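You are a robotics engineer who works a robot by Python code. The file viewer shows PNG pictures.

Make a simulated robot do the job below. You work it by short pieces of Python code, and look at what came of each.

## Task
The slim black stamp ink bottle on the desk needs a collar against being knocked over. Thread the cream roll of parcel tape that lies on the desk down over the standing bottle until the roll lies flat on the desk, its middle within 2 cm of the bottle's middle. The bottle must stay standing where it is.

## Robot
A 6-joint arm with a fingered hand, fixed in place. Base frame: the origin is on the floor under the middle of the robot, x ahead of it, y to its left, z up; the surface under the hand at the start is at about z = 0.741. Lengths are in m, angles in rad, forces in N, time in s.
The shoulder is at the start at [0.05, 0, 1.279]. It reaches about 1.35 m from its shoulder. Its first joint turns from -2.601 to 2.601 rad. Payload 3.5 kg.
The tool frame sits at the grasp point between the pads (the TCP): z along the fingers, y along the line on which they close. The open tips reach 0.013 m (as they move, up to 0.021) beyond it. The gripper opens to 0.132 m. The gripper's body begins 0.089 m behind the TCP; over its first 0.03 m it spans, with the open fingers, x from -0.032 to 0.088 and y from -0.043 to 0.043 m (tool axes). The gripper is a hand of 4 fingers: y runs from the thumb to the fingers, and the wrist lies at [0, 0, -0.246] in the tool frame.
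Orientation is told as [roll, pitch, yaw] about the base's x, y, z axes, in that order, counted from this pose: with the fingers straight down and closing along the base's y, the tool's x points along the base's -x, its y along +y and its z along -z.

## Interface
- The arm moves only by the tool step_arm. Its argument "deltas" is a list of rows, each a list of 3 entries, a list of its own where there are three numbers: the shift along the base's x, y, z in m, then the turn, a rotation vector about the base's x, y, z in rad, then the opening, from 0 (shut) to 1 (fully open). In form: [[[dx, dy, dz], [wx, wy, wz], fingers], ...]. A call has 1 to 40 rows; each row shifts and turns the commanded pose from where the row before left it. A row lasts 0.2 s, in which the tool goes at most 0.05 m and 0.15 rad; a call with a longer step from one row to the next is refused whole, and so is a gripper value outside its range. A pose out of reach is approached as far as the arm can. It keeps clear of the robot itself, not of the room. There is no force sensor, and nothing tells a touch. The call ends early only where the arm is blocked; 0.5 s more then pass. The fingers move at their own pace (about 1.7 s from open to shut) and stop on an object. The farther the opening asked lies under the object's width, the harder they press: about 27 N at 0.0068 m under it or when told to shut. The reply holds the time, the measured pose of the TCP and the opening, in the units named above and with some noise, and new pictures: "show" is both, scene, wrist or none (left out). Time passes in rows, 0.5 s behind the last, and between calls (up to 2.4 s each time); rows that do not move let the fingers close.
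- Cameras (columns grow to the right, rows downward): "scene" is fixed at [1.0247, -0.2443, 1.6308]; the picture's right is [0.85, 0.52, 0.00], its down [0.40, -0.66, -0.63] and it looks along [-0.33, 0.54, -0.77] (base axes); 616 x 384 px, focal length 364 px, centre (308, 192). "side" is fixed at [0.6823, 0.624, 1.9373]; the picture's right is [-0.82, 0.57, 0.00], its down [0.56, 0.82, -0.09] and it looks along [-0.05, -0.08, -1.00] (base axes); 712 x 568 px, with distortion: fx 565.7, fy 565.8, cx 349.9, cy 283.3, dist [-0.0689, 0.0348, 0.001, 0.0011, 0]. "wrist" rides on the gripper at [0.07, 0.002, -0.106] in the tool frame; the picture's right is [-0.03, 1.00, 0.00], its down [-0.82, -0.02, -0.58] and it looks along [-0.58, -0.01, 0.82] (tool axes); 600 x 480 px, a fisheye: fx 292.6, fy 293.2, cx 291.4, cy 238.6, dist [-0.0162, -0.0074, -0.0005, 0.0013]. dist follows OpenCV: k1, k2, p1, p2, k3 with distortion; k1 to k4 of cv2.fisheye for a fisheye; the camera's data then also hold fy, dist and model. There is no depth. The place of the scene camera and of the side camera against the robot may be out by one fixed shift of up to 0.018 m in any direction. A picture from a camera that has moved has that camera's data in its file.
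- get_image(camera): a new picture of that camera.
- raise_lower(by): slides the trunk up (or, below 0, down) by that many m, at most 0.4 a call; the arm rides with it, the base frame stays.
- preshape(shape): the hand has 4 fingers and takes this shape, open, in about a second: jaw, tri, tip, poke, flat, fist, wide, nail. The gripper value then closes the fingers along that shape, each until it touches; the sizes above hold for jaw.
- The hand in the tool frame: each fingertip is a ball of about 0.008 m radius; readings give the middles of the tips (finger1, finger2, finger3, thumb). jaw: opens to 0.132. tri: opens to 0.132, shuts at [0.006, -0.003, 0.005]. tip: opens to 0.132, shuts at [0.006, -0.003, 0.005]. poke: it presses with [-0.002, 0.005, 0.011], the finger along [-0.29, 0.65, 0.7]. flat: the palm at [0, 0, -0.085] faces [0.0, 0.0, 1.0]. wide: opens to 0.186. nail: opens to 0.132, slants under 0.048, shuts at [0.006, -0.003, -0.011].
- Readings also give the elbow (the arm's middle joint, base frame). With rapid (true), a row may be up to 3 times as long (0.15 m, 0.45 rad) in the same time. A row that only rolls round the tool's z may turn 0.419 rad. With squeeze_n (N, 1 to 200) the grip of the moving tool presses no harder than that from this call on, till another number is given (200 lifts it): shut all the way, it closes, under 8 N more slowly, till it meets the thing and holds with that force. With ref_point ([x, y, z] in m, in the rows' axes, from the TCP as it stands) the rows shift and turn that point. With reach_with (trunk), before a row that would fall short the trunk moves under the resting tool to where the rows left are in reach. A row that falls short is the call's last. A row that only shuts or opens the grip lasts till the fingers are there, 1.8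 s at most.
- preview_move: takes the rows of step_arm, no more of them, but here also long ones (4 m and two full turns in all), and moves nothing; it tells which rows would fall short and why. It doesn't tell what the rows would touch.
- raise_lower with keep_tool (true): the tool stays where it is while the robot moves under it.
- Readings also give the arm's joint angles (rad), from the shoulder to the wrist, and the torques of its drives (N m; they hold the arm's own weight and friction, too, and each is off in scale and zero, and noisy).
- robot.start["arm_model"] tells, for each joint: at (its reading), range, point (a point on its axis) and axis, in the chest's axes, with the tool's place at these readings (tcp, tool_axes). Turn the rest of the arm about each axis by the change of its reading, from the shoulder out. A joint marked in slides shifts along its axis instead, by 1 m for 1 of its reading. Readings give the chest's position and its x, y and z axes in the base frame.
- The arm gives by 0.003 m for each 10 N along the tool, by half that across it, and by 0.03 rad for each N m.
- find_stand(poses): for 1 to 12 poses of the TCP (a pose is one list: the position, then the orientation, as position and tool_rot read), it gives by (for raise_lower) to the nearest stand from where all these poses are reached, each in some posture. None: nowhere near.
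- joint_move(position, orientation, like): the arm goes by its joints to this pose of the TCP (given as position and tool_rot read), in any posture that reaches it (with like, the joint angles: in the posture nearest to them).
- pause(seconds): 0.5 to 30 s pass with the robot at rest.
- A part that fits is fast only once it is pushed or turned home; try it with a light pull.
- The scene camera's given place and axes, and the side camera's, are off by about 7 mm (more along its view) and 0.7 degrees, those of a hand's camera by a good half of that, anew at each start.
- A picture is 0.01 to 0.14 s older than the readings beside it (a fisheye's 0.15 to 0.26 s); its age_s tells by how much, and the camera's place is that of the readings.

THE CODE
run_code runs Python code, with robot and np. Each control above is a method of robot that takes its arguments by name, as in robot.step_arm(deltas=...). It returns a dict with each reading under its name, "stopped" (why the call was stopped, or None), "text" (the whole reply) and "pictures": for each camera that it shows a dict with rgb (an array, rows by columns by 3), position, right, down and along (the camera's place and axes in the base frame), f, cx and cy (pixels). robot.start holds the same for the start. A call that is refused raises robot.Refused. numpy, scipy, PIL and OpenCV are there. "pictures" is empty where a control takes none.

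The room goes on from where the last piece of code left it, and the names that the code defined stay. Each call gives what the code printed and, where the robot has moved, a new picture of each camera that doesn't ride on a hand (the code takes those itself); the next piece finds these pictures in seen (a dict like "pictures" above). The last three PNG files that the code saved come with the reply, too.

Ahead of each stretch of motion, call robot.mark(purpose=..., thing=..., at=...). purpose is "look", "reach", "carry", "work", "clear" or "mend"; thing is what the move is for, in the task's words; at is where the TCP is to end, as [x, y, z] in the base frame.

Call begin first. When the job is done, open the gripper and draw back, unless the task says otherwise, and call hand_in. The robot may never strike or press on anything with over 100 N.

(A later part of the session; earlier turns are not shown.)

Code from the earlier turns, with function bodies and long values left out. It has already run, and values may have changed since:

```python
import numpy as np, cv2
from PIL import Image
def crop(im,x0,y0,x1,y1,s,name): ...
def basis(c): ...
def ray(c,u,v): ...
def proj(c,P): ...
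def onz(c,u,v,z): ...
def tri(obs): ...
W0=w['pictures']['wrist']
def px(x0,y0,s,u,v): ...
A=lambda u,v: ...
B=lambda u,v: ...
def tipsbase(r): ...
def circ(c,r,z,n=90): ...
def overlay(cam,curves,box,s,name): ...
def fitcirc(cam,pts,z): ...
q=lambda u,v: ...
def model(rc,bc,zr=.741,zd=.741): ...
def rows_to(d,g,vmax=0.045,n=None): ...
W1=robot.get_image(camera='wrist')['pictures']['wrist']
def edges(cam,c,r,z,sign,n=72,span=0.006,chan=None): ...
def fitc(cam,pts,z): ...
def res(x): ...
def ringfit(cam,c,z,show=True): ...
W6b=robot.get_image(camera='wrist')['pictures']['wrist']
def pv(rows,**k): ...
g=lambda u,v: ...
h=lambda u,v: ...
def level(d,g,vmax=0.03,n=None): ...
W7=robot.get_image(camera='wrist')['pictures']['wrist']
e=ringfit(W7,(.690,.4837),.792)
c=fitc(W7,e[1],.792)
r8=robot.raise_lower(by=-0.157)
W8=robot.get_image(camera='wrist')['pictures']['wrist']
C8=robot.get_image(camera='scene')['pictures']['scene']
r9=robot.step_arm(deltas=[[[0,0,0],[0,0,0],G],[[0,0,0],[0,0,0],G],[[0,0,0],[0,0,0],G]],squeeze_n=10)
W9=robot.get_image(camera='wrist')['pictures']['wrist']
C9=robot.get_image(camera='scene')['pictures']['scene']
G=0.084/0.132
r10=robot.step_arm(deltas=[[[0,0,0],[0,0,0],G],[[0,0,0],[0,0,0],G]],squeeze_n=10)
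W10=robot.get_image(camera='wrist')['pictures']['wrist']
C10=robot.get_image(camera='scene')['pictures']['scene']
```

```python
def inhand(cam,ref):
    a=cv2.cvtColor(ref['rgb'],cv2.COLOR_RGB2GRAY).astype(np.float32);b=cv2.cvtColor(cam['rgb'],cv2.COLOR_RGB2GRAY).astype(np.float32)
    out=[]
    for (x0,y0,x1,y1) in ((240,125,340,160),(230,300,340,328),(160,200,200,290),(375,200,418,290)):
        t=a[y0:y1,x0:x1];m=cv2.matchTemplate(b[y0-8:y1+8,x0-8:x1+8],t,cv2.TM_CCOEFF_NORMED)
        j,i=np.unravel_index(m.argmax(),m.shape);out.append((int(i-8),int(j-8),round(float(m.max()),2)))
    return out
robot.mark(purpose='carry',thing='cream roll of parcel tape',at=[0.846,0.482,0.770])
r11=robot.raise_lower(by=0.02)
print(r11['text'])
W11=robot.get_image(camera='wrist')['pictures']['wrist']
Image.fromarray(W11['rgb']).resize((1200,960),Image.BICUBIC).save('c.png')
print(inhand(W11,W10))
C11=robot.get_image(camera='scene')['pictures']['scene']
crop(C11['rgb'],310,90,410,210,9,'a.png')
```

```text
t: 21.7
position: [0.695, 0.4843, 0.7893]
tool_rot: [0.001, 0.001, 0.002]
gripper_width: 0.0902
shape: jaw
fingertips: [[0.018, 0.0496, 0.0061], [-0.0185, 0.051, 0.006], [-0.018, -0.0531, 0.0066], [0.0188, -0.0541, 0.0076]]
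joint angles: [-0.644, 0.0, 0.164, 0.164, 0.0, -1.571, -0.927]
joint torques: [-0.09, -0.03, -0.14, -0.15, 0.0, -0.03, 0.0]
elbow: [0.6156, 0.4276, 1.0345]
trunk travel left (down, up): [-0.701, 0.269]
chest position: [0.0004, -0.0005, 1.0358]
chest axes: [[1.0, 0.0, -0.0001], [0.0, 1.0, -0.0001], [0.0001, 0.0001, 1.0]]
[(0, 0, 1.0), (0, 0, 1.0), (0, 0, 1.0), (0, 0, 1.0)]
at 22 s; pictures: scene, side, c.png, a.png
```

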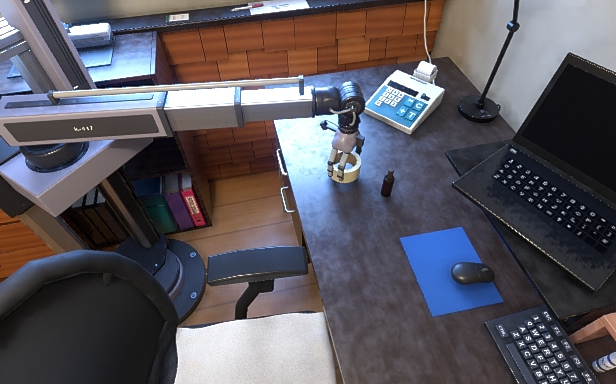

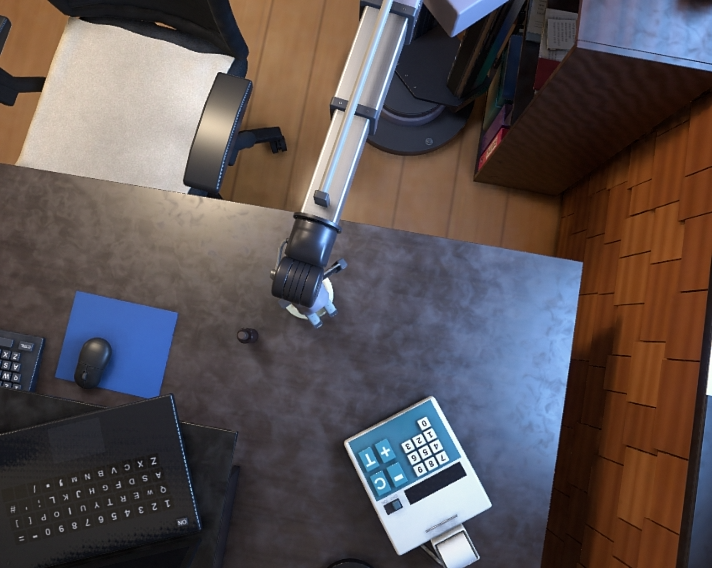

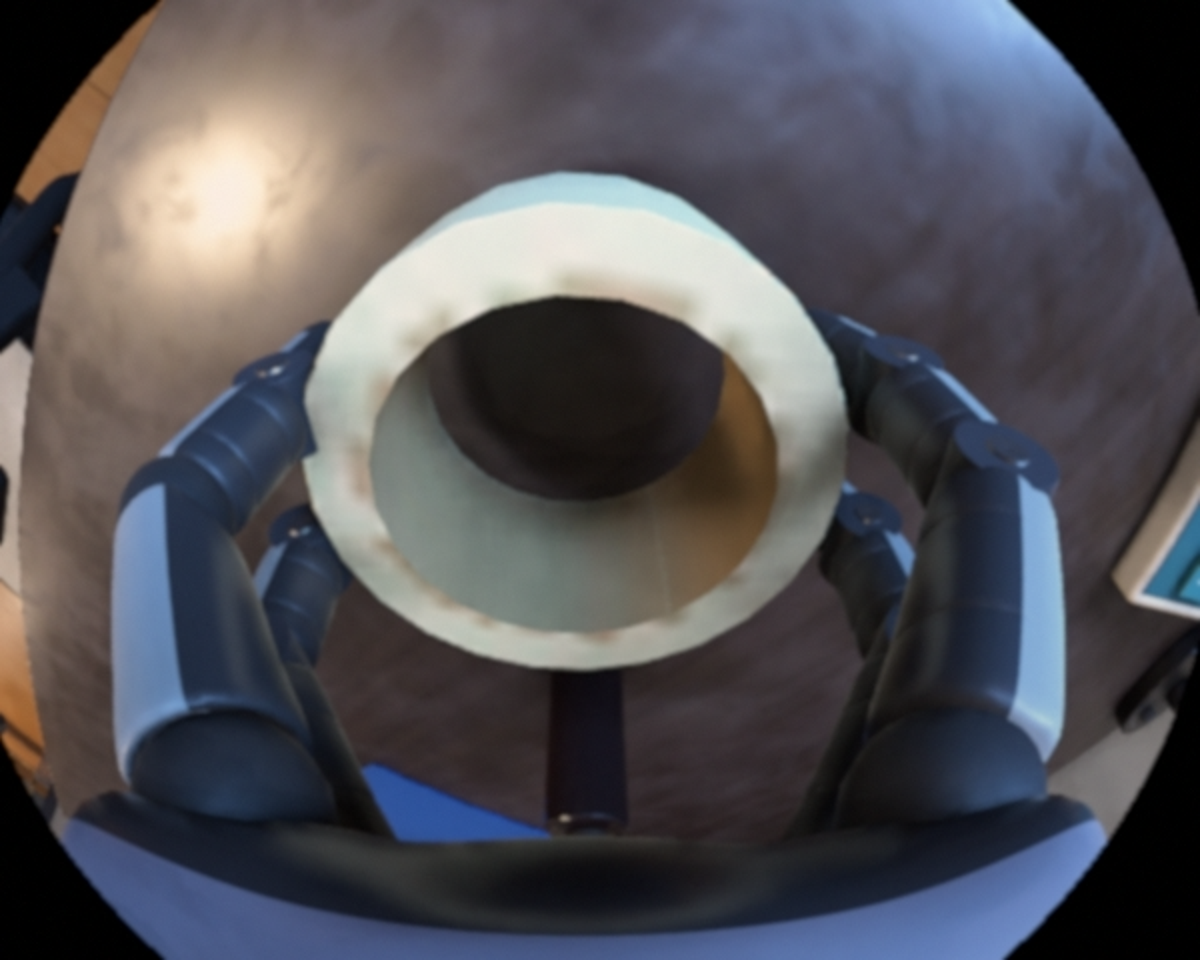

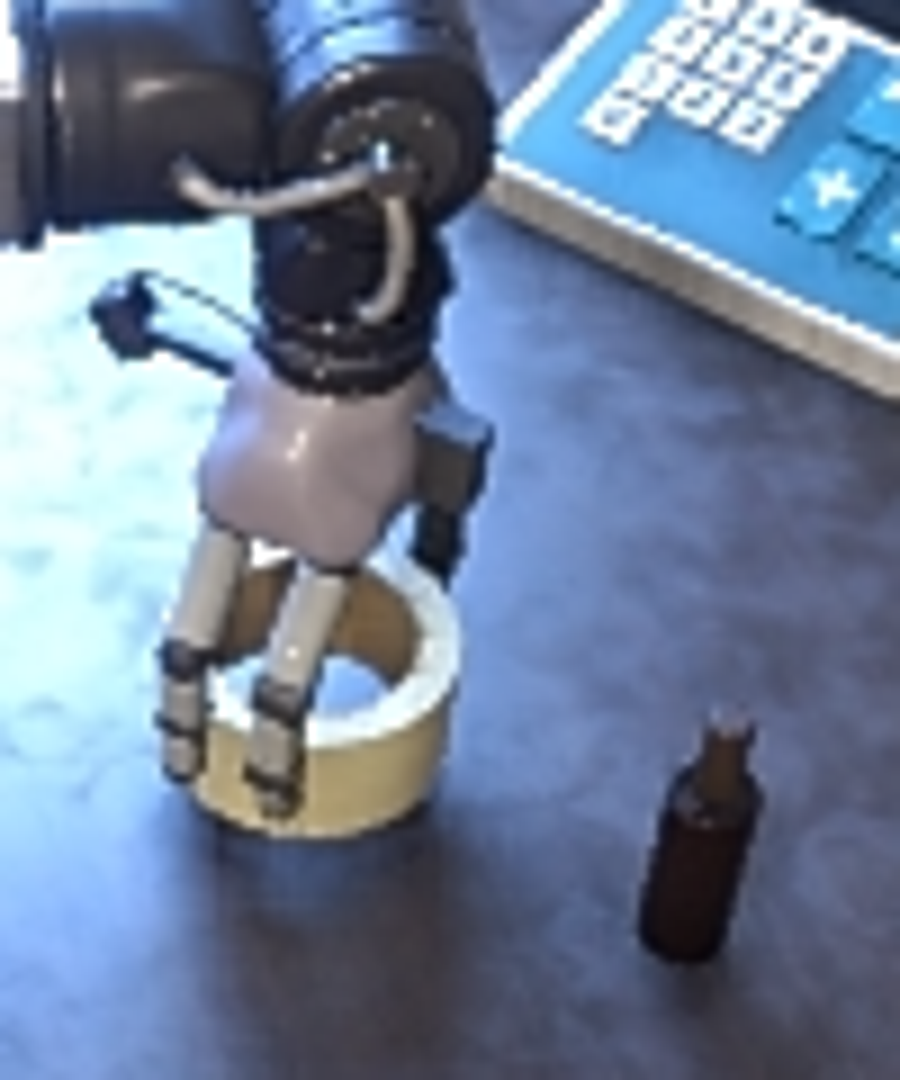

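```python
r12=robot.raise_lower(by=0.112)
print(r12['text'])
W12=robot.get_image(camera='wrist')['pictures']['wrist']
Image.fromarray(W12['rgb']).resize((1200,960),Image.BICUBIC).save('c.png')
print(inhand(W12,W10))
# roll in the hand, in the wrist camera's own frame
inn=[B(*p) for p in ((371,460),(390,390),(450,328),(565,297),(625,303),(715,347),(762,405),(777,465),(750,555),(680,612),(575,633),(470,613),(400,550))]
for z in (.789,.792,.795): print(z,fitcirc(W10,inn,z),W10['position'])
print('bottle from W7',onz(W7,*B(585,629),.8515),onz(W7,*B(586,470),.744),W7['position'])
print('bottle from W10',onz(W10,*B(586,695),.744))
for dz in (-.001,0,.0005,.001,.0015,.002,.003):
    rows=rows_to([0.151,-0.0005,0],G,vmax=0.02)
    for r in rows: r[0][2]=dz/len(rows)
    print(dz,len(rows),pv(rows))
```

```text
t: 23.3
position: [0.6942, 0.4861, 0.9037]
tool_rot: [0.001, 0.001, 0.002]
gripper_width: 0.0902
shape: jaw
fingertips: [[0.018, 0.0496, 0.0061], [-0.0185, 0.051, 0.006], [-0.018, -0.0531, 0.0066], [0.0188, -0.0541, 0.0076]]
joint angles: [-0.644, 0.0, 0.164, 0.164, 0.0, -1.571, -0.927]
joint torques: [-0.1, 0.03, 0.34, 0.33, 0.02, 0.0, -0.01]
elbow: [0.6174, 0.4235, 1.149]
trunk travel left (down, up): [-0.813, 0.157]
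chest position: [-0.0, -0.0004, 1.1492]
chest axes: [[1.0, 0.0, 0.0001], [0.0, 1.0, 0.0002], [-0.0001, -0.0002, 1.0]]
[(1, 0, 0.99), (0, 0, 0.99), (0, -1, 0.99), (0, 0, 0.98)]
0.789 (array([0.693 , 0.4831, 0.0396]), np.float64(0.00076476442840262)) [0.6256 0.4869 0.877 ]
0.792 (array([0.6907, 0.4832, 0.0382]), np.float64(0.0007386929132220041)) [0.6256 0.4869 0.877 ]
0.795 (array([0.6884, 0.4833, 0.0369]), np.float64(0.000712621397936368)) [0.6256 0.4869 0.877 ]
bottle from W7 [0.8445 0.4822 0.8515] [0.8258 0.4834 0.744 ] [0.6266 0.4871 1.0342]
bottle from W10 [0.8266 0.4825 0.744 ]
-0.001 12 every row is in reach
0 12 every row is in reach
0.0005 12 every row is in reach
0.001 12 every row is in reach
0.0015 12 every row is in reach
0.002 12 every row is in reach
0.003 12 every row is in reach
at 23 s; pictures: scene, side, c.png
```

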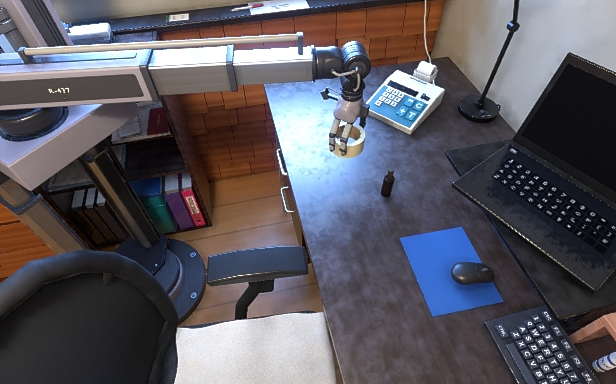

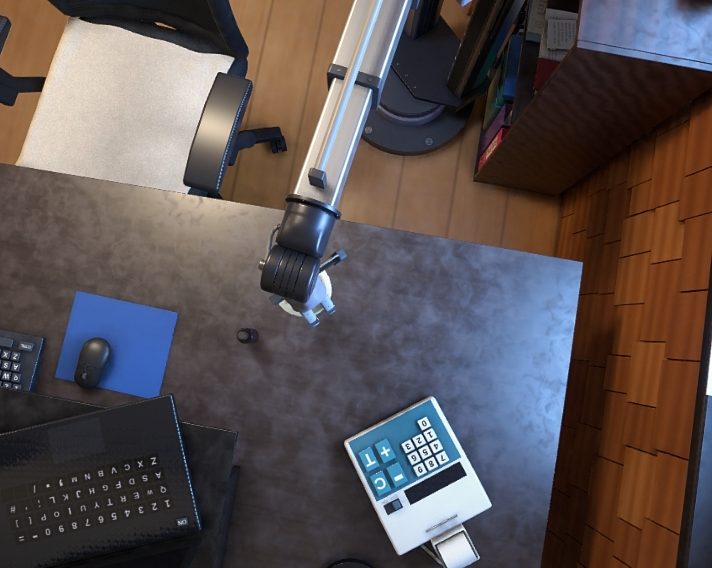

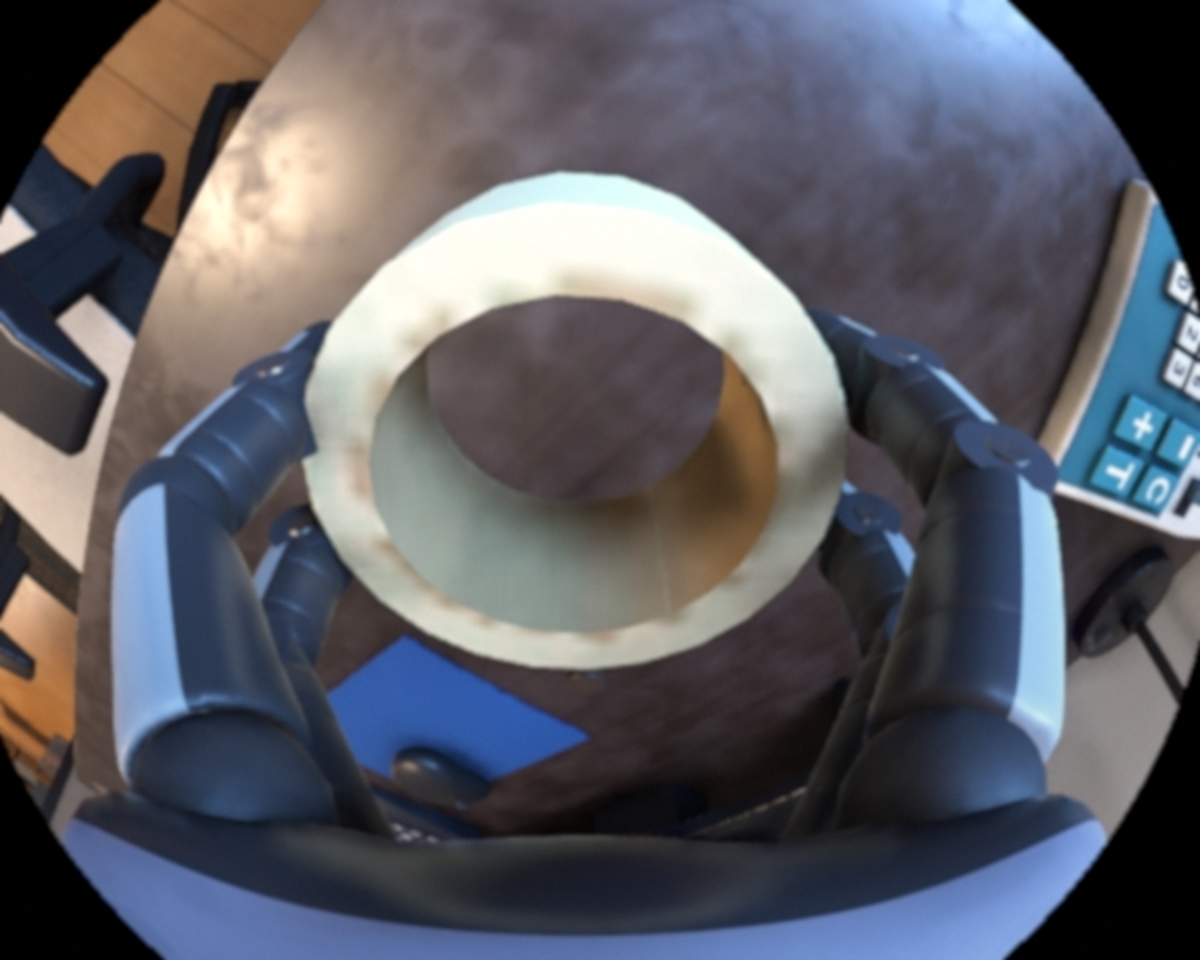

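```python
rows=rows_to([0.151,-0.0005,0],G,vmax=0.02)
for r in rows: r[0][2]=0.001/len(rows)
assert pv(rows).startswith('every row')
robot.mark(purpose='carry',thing='cream roll of parcel tape',at=[0.846,0.484,0.770])
r13=robot.step_arm(deltas=rows)
print(r13['text'])
W13=robot.get_image(camera='wrist')['pictures']['wrist']
Image.fromarray(W13['rgb']).resize((1200,960),Image.BICUBIC).save('c.png')
print(inhand(W13,W10))
C13=robot.get_image(camera='scene')['pictures']['scene']
crop(C13['rgb'],345,90,445,210,9,'a.png')
```

```text
t: 25.9
position: [0.8459, 0.4837, 0.9014]
tool_rot: [0.001, 0.001, 0.002]
gripper_width: 0.0901
shape: jaw
fingertips: [[0.018, 0.0496, 0.0061], [-0.0185, 0.051, 0.006], [-0.018, -0.0531, 0.0066], [0.0188, -0.0541, 0.0076]]
joint angles: [-0.546, 0.0, 0.225, 0.225, 0.0, -1.571, -1.025]
joint torques: [0.01, 0.04, -0.36, -0.32, -0.02, 0.05, -0.02]
elbow: [0.7607, 0.4321, 1.1484]
joints allow a turn about the tool's z of: [4.014, -1.92]
trunk travel left (down, up): [-0.813, 0.157]
chest position: [-0.0003, -0.0005, 1.1478]
chest axes: [[1.0, 0.0, -0.0002], [0.0, 1.0, 0.0], [0.0002, 0.0, 1.0]]
[(1, 0, 0.99), (0, 0, 0.97), (0, 0, 0.98), (0, 0, 0.95)]
at 26 s; pictures: scene, side, c.png, a.png
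```

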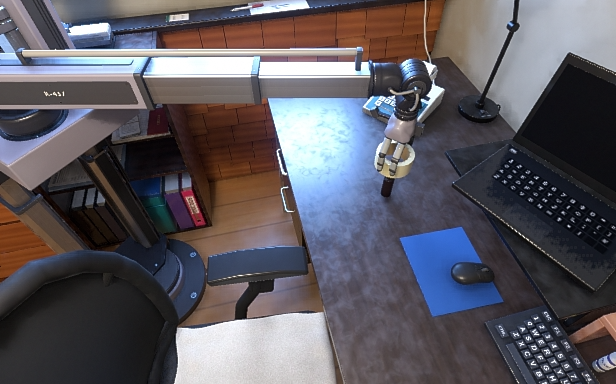

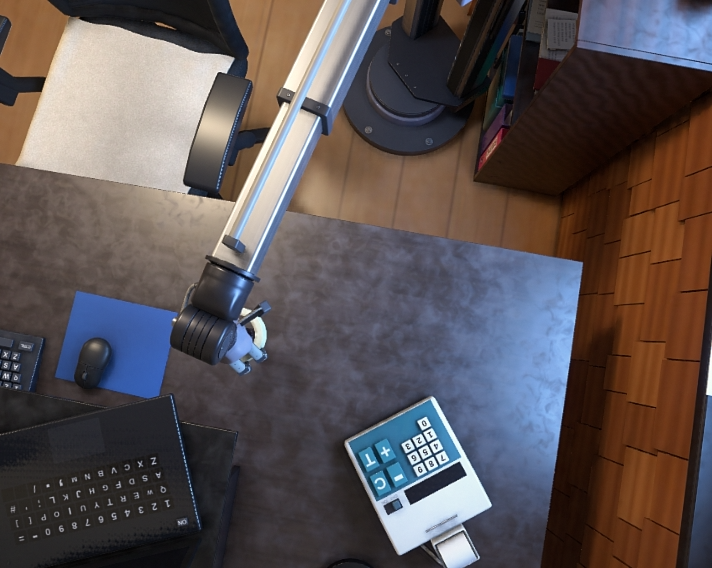

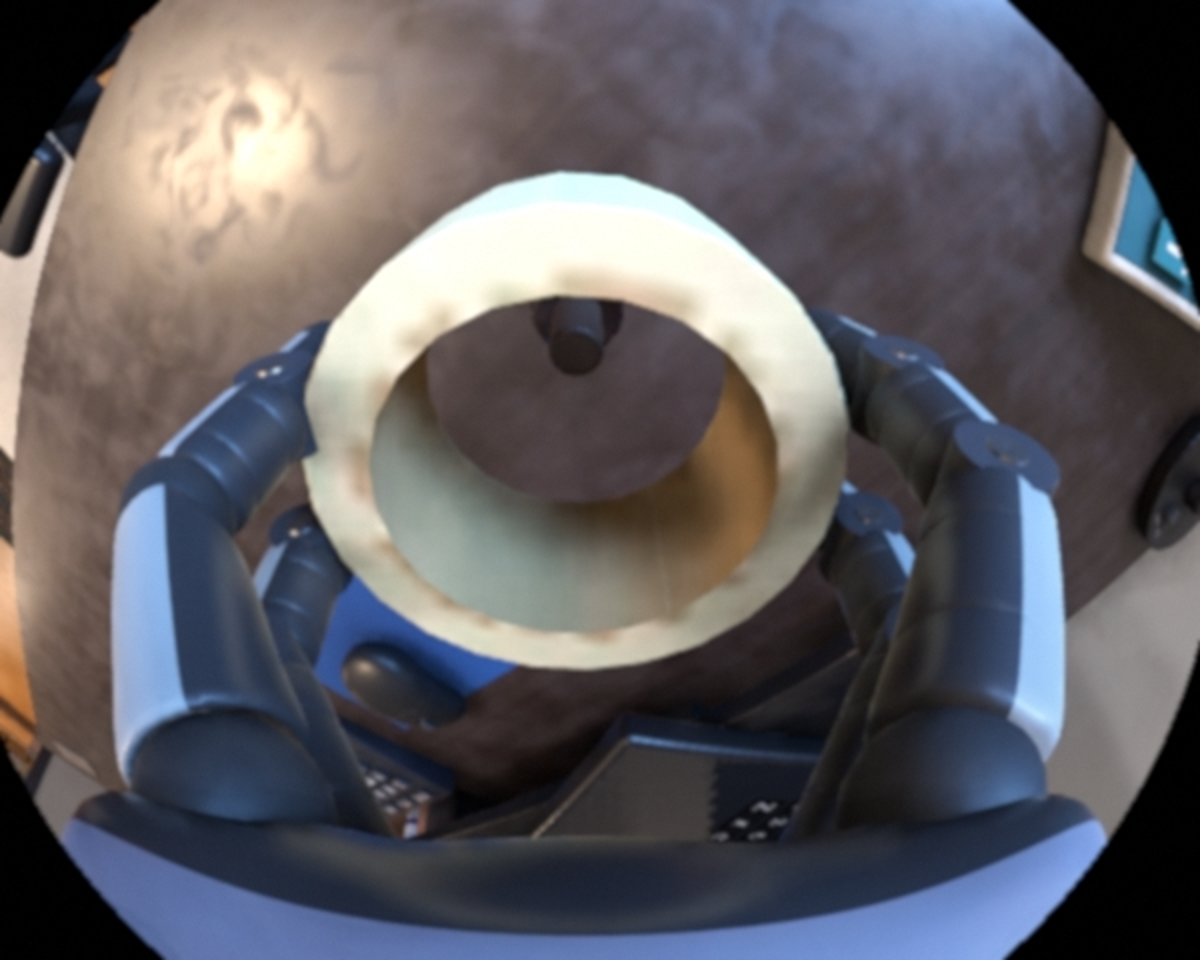

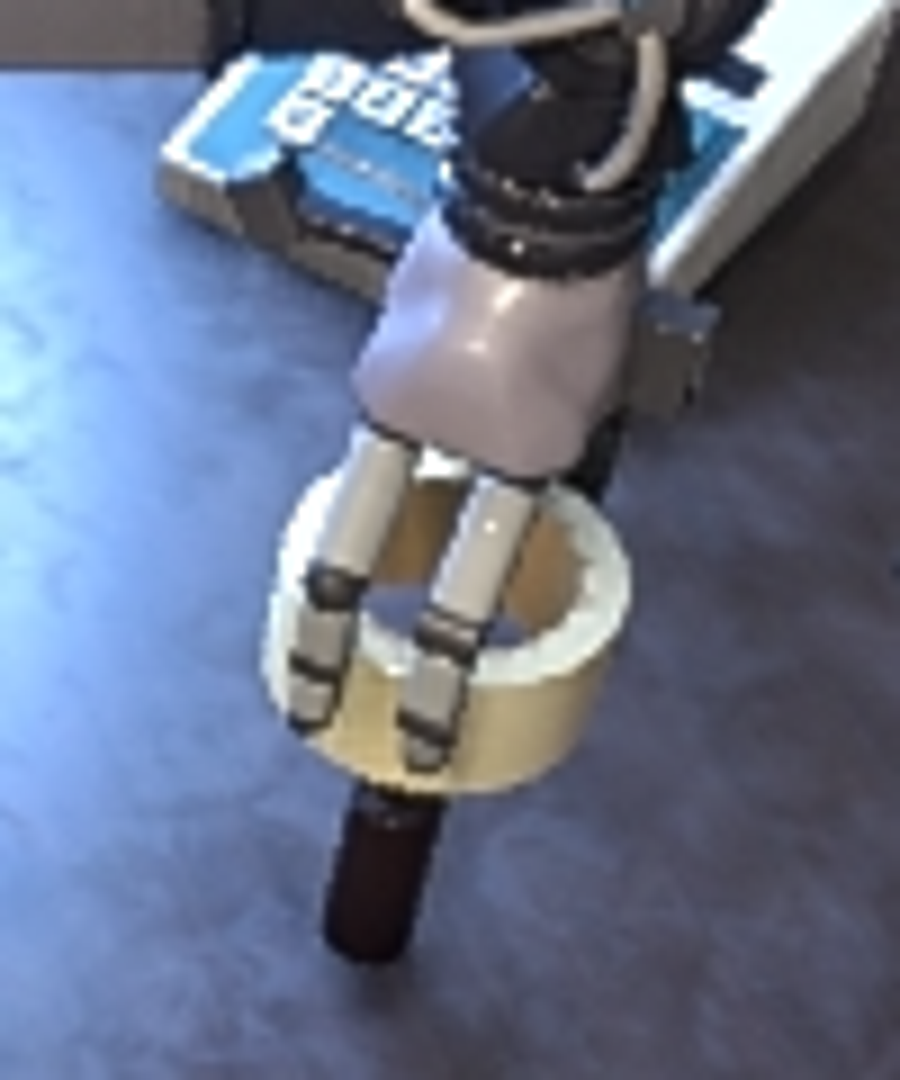

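```python
crop(W13['rgb'],250,135,330,205,12,'b.png')
dzh=W13['position'][2]-W10['position'][2]
print(dzh,'roll',fitcirc(W13,inn,.793+dzh))
for z in (.848,.8515,.855): print(z,onz(W13,*B(576,349),z))
print(tri([(W13,*B(576,349)),(W7,*B(585,629)),(W6b,*g(374,1208)),(W1,*px(240,260,10,378,685)),(W0,*q(362,1072))]))
```

```text
0.13169999999999993 roll (array([0.8417, 0.4828, 0.0378]), np.float64(0.0006952538972211028))
0.848 [0.8443 0.4825 0.848 ]
0.8515 [0.8428 0.4826 0.8515]
0.855 [0.8414 0.4827 0.855 ]
(array([0.8426, 0.4822, 0.8514]), [array([-0.6, -0.4]), array([-0. , -1.4]), array([0.1, 0.5]), array([-0.6,  0.4]), array([0.5, 0.1])])
at 26 s; pictures: b.png
```

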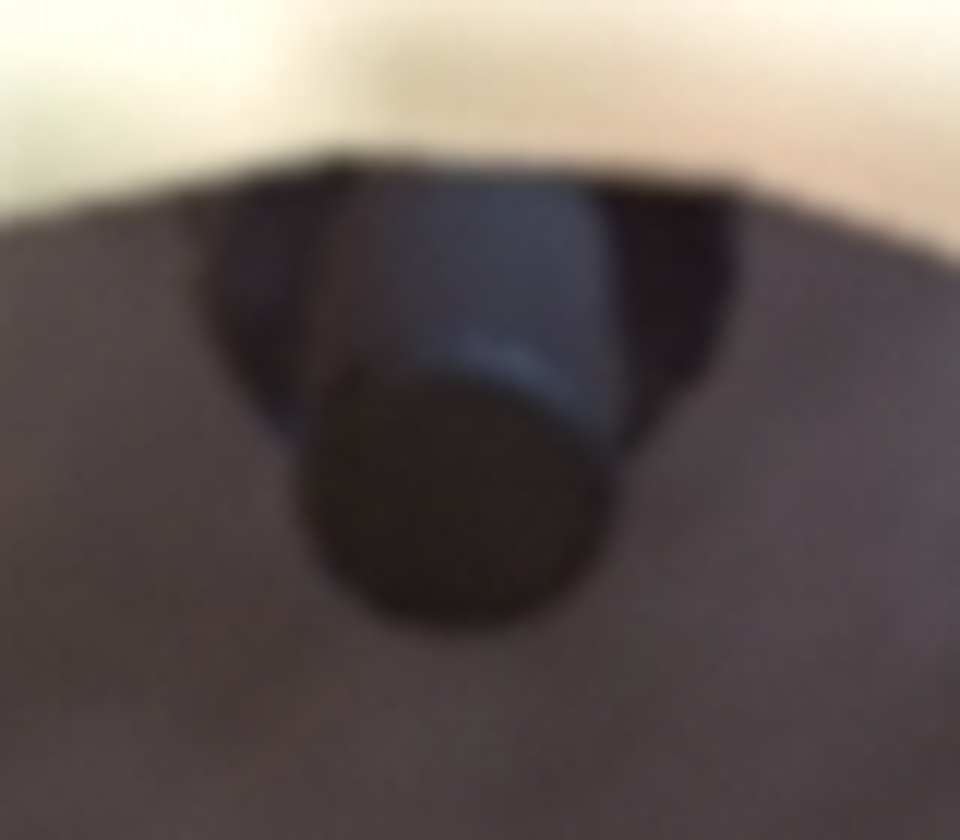

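```python
robot.mark(purpose='carry',thing='cream roll of parcel tape',at=[0.846,0.484,0.770])
r14=robot.raise_lower(by=-0.112)
print(r14['text'])
W14=robot.get_image(camera='wrist')['pictures']['wrist']
Image.fromarray(W14['rgb']).resize((1200,960),Image.BICUBIC).save('c.png')
print(inhand(W14,W10))
C14=robot.get_image(camera='scene')['pictures']['scene']
crop(C14['rgb'],345,100,445,220,9,'a.png')
```

```text
t: 27.8
position: [0.8464, 0.4842, 0.7897]
tool_rot: [0.001, 0.001, 0.002]
gripper_width: 0.0896
shape: jaw
fingertips: [[0.018, 0.0496, 0.0061], [-0.0185, 0.051, 0.006], [-0.018, -0.0531, 0.0066], [0.0189, -0.0551, 0.0063]]
joint angles: [-0.546, 0.0, 0.225, 0.225, 0.0, -1.571, -1.025]
joint torques: [-0.03, -0.01, -0.03, -0.05, 0.01, -0.03, 0.0]
elbow: [0.7624, 0.4302, 1.0377]
trunk travel left (down, up): [-0.701, 0.269]
chest position: [0.0004, -0.0, 1.0372]
chest axes: [[1.0, 0.0, -0.0001], [0.0, 1.0, -0.0001], [0.0001, 0.0001, 1.0]]
[(1, 0, 1.0), (-8, -3, 0.59), (0, 1, 0.97), (0, 1, 0.96)]
at 28 s; pictures: scene, side, c.png, a.png
```

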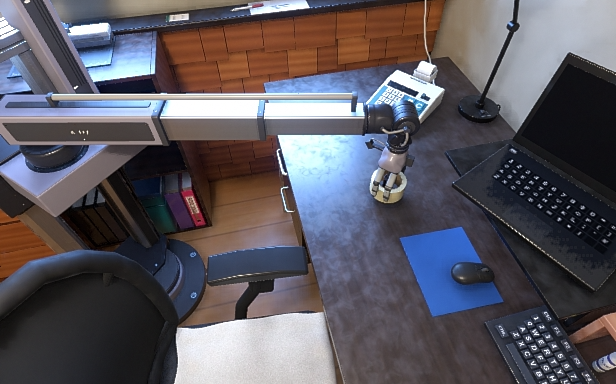

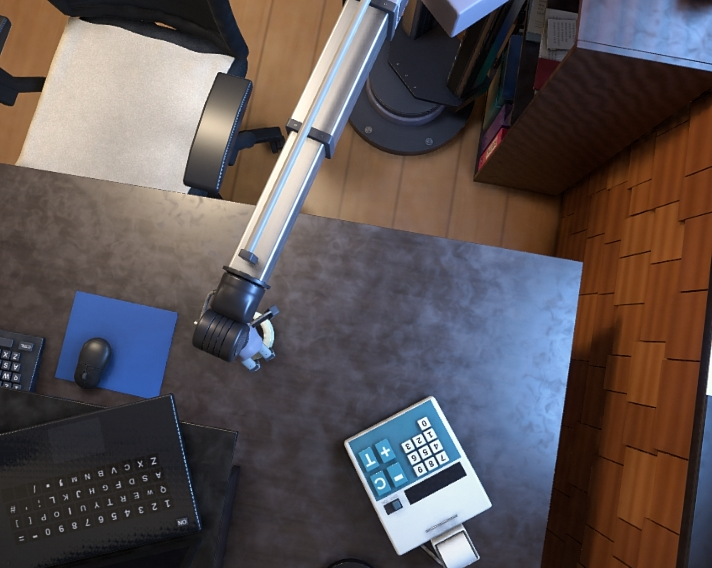

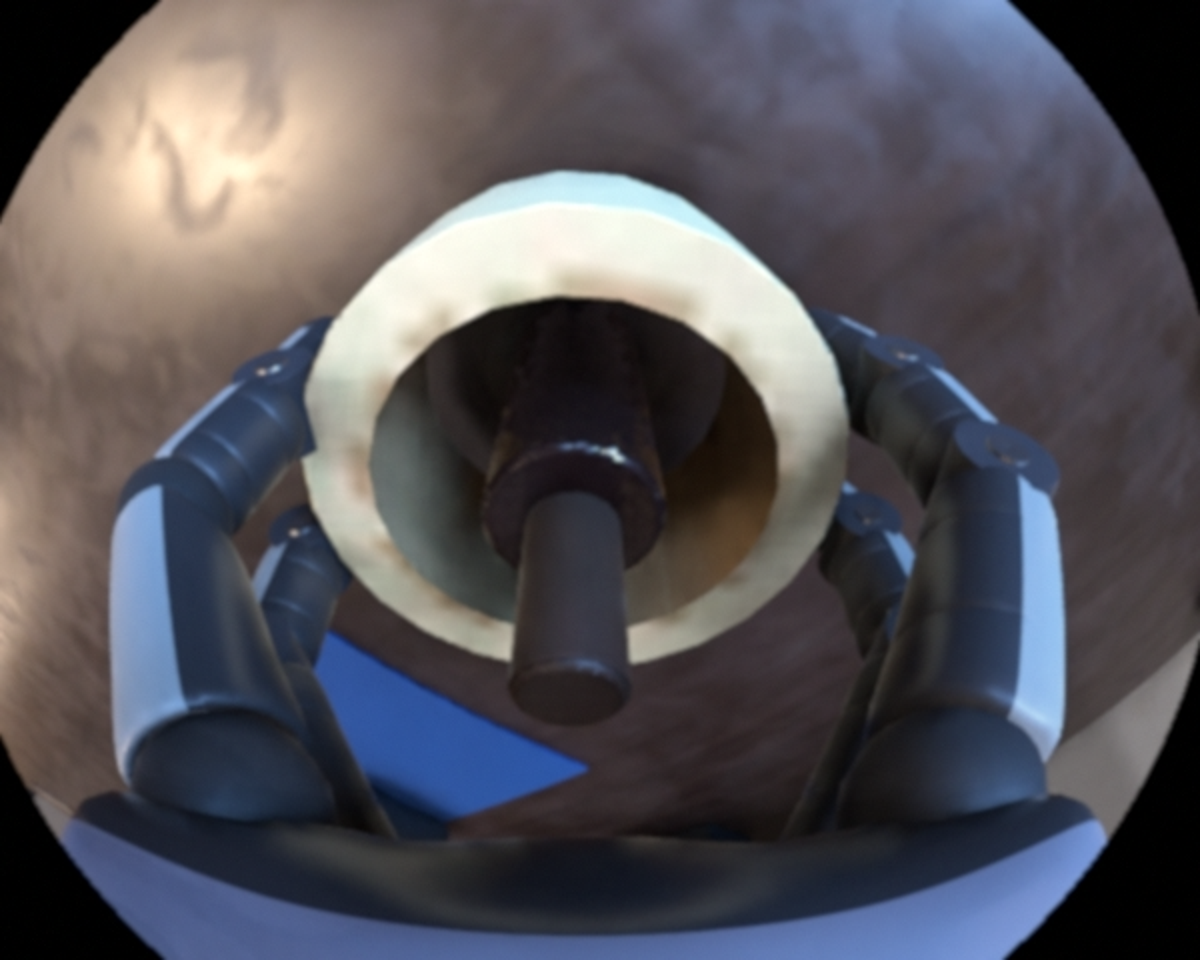

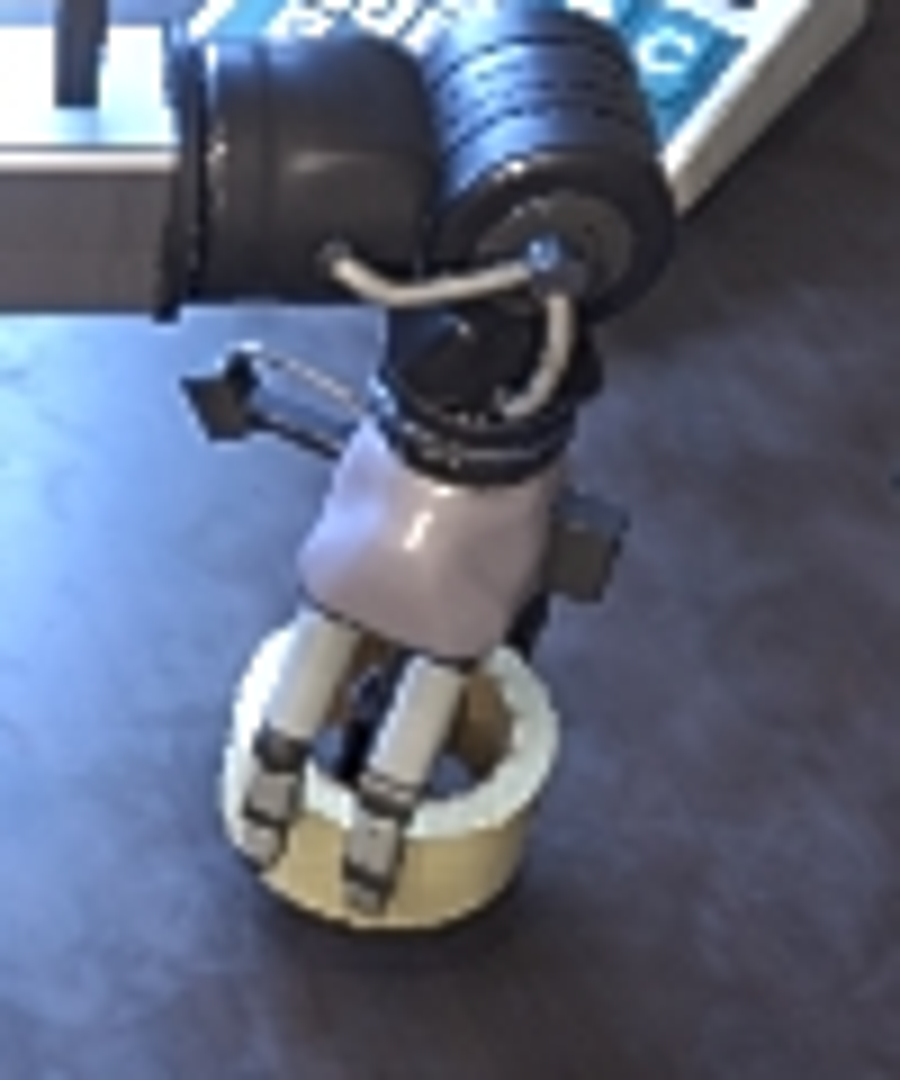

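```python
W14b=robot.get_image(camera='wrist')['pictures']['wrist']
crop(W14b['rgb'],220,290,350,440,7,'b.png')
print(W14b['position'])
im=W14b['rgb'].astype(float).mean(2)
print([(v,int(im[v,280:290].mean())) for v in range(325,372,2)])
```

```text
[0.7763 0.487  0.8976]
[(325, 60), (327, 63), (329, 64), (331, 71), (333, 63), (335, 47), (337, 36), (339, 35), (341, 34), (343, 33), (345, 33), (347, 33), (349, 33), (351, 33), (353, 32), (355, 32), (357, 33), (359, 32), (361, 31), (363, 43), (365, 49), (367, 49), (369, 50), (371, 51)]
at 28 s; pictures: b.png
```

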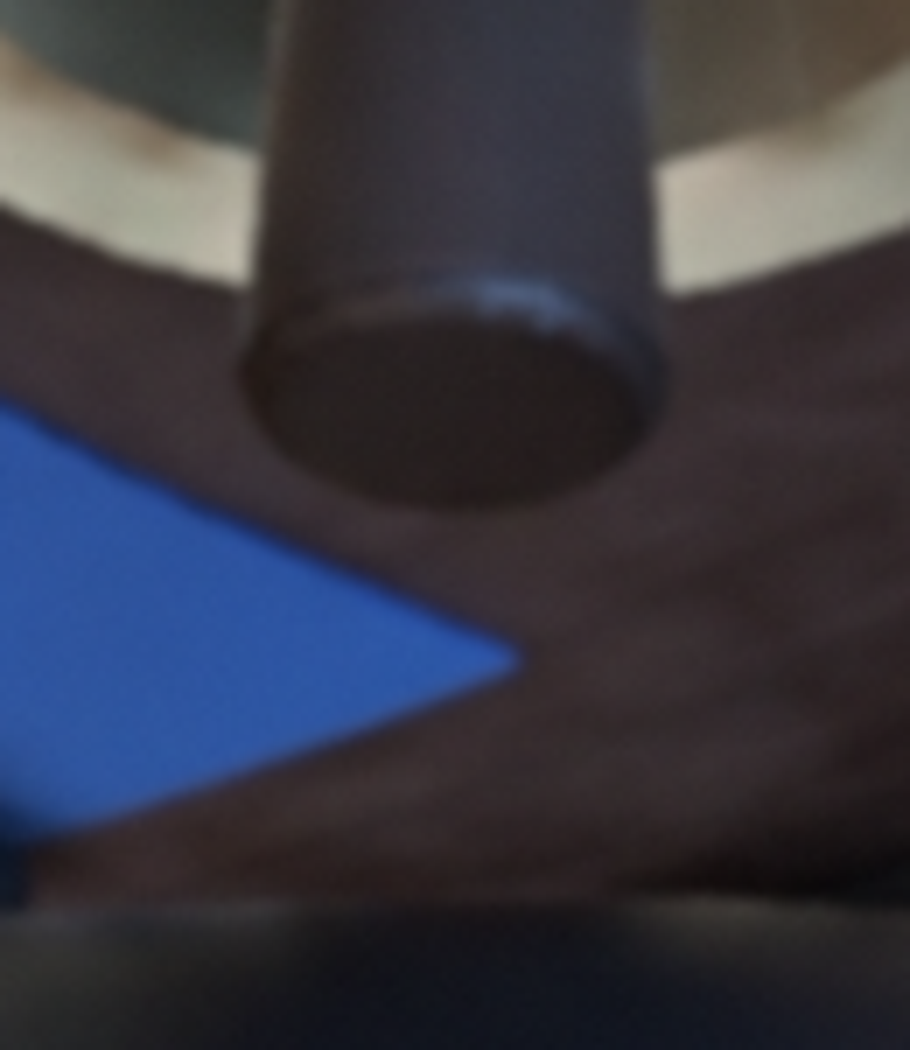

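```python
r15=robot.raise_lower(by=-0.0198)
print(r15['text'])
W15=robot.get_image(camera='wrist')['pictures']['wrist']
Image.fromarray(W15['rgb']).resize((1200,960),Image.BICUBIC).save('c.png')
C15=robot.get_image(camera='scene')['pictures']['scene']
crop(C15['rgb'],345,100,445,220,9,'a.png')
```

```text
t: 28.6
position: [0.8463, 0.484, 0.7695]
tool_rot: [0.002, 0.001, 0.002]
gripper_width: 0.0899
shape: jaw
fingertips: [[0.018, 0.0496, 0.0061], [-0.0185, 0.051, 0.006], [-0.018, -0.0531, 0.0066], [0.0189, -0.0551, 0.0063]]
joint angles: [-0.546, 0.0, 0.225, 0.225, 0.002, -1.571, -1.025]
joint torques: [0.4, 0.0, -0.3, -0.09, 0.05, 0.05, -0.04]
elbow: [0.7603, 0.433, 1.0146]
trunk travel left (down, up): [-0.681, 0.289]
chest position: [0.0004, -0.001, 1.0165]
chest axes: [[1.0, 0.0, -0.0001], [0.0, 1.0, 0.0], [0.0001, 0.0, 1.0]]
at 29 s; pictures: scene, side, c.png, a.png
```

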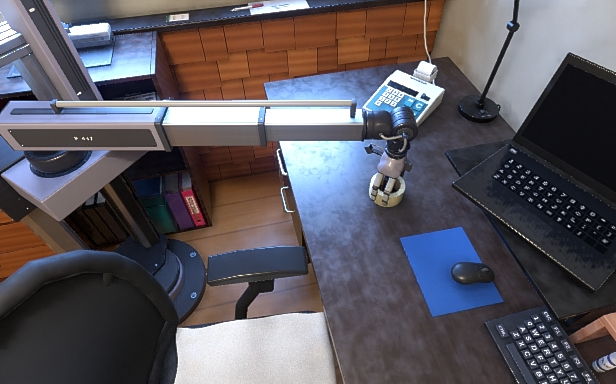

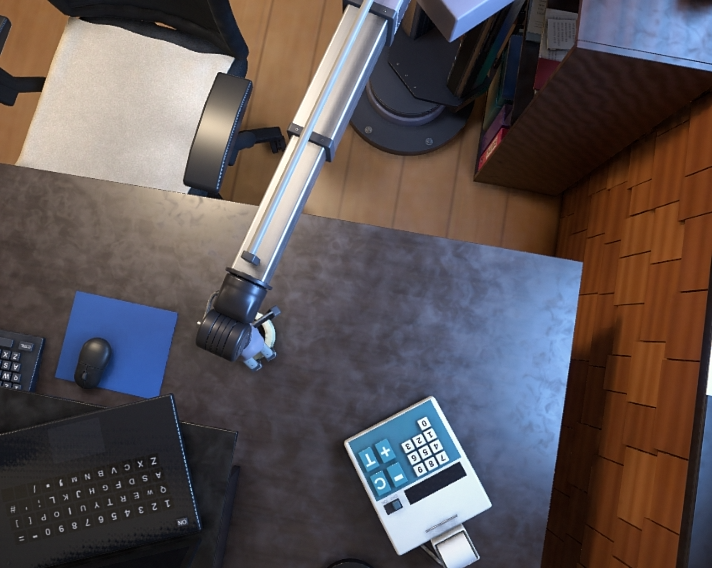

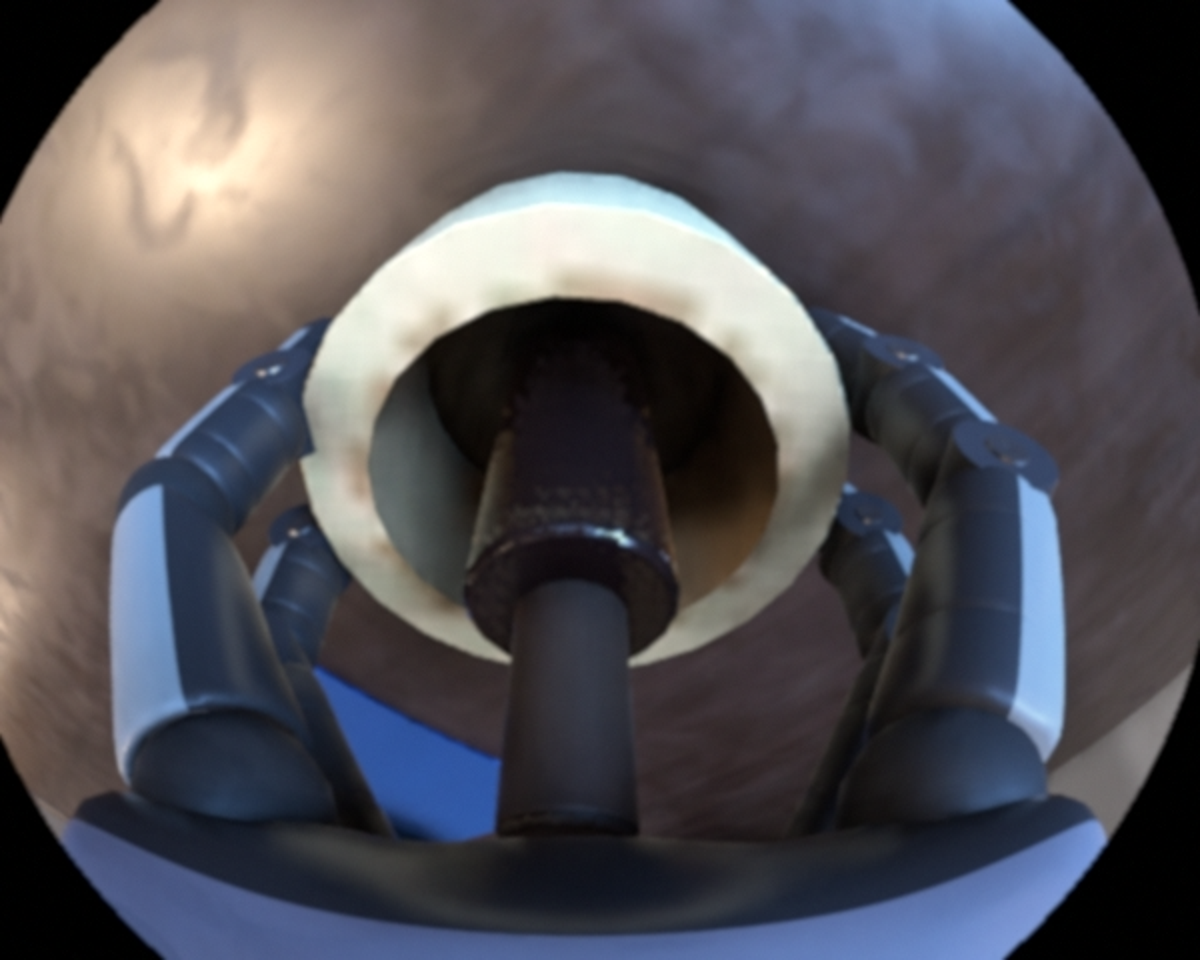

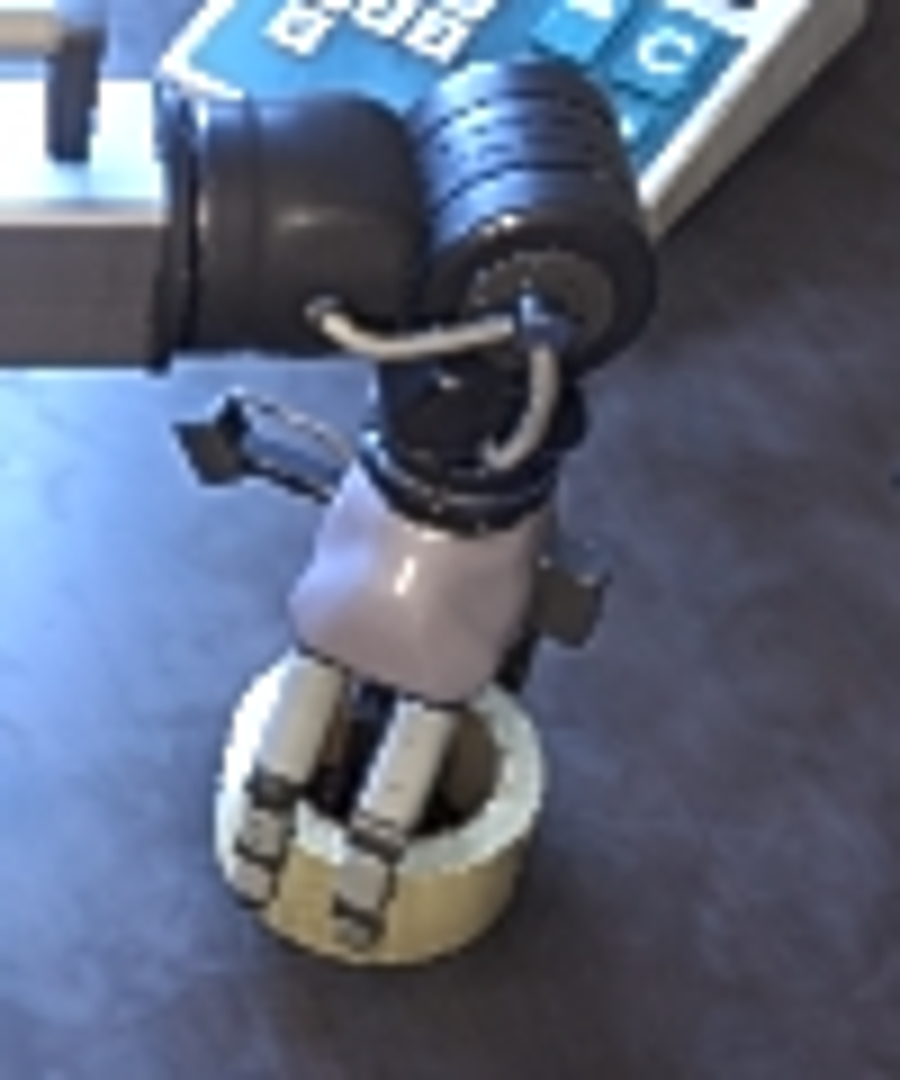

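```python
robot.mark(purpose='clear',thing='cream roll of parcel tape',at=[0.846,0.484,0.99])
r16=robot.step_arm(deltas=[[[0,0,0],[0,0,0],1.0]])
print(r16['text'])
assert r16['gripper_width']>0.12 and r16['stopped'] is None
r17=robot.raise_lower(by=0.22)
print(r17['text'])
W17=robot.get_image(camera='wrist')['pictures']['wrist']
Image.fromarray(W17['rgb']).resize((1200,960),Image.BICUBIC).save('c.png')
C17=robot.get_image(camera='scene')['pictures']['scene']
crop(C17['rgb'],345,100,445,220,9,'a.png')
D17=robot.get_image(camera='side')['pictures']['side']
crop(D17['rgb'],170,270,300,390,8,'b.png')
```

```text
t: 30.2
position: [0.8463, 0.4839, 0.7698]
tool_rot: [0.001, 0.001, 0.002]
gripper_width: 0.1313
shape: jaw
fingertips: [[0.0188, 0.0739, 0.0047], [-0.0175, 0.0746, 0.0047], [-0.018, -0.0738, 0.0049], [0.0181, -0.0736, 0.0045]]
joint angles: [-0.546, 0.0, 0.227, 0.227, 0.0, -1.571, -1.025]
joint torques: [0.08, 0.05, 0.07, 0.01, 0.02, -0.03, 0.0]
elbow: [0.7603, 0.433, 1.0146]
joints allow a turn about the tool's z of: [4.014, -1.92]
trunk travel left (down, up): [-0.681, 0.289]
chest position: [0.0003, -0.001, 1.0166]
chest axes: [[1.0, 0.0, 0.0], [0.0, 1.0, 0.0], [0.0, 0.0, 1.0]]
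t: 33.0
position: [0.8453, 0.4826, 0.9905]
tool_rot: [0.001, 0.001, 0.002]
gripper_width: 0.1314
shape: jaw
fingertips: [[0.0188, 0.0739, 0.0047], [-0.0175, 0.0746, 0.0047], [-0.018, -0.0738, 0.0049], [0.0181, -0.0736, 0.0045]]
joint angles: [-0.546, 0.0, 0.225, 0.225, 0.0, -1.571, -1.025]
joint torques: [-0.02, 0.04, 0.11, 0.02, 0.01, -0.01, 0.0]
elbow: [0.7622, 0.4325, 1.2351]
trunk travel left (down, up): [-0.901, 0.069]
chest position: [0.0005, -0.0003, 1.2372]
chest axes: [[1.0, 0.0, 0.0001], [0.0, 1.0, 0.0002], [-0.0001, -0.0002, 1.0]]
at 33 s; pictures: scene, side, c.png, a.png, b.png
```

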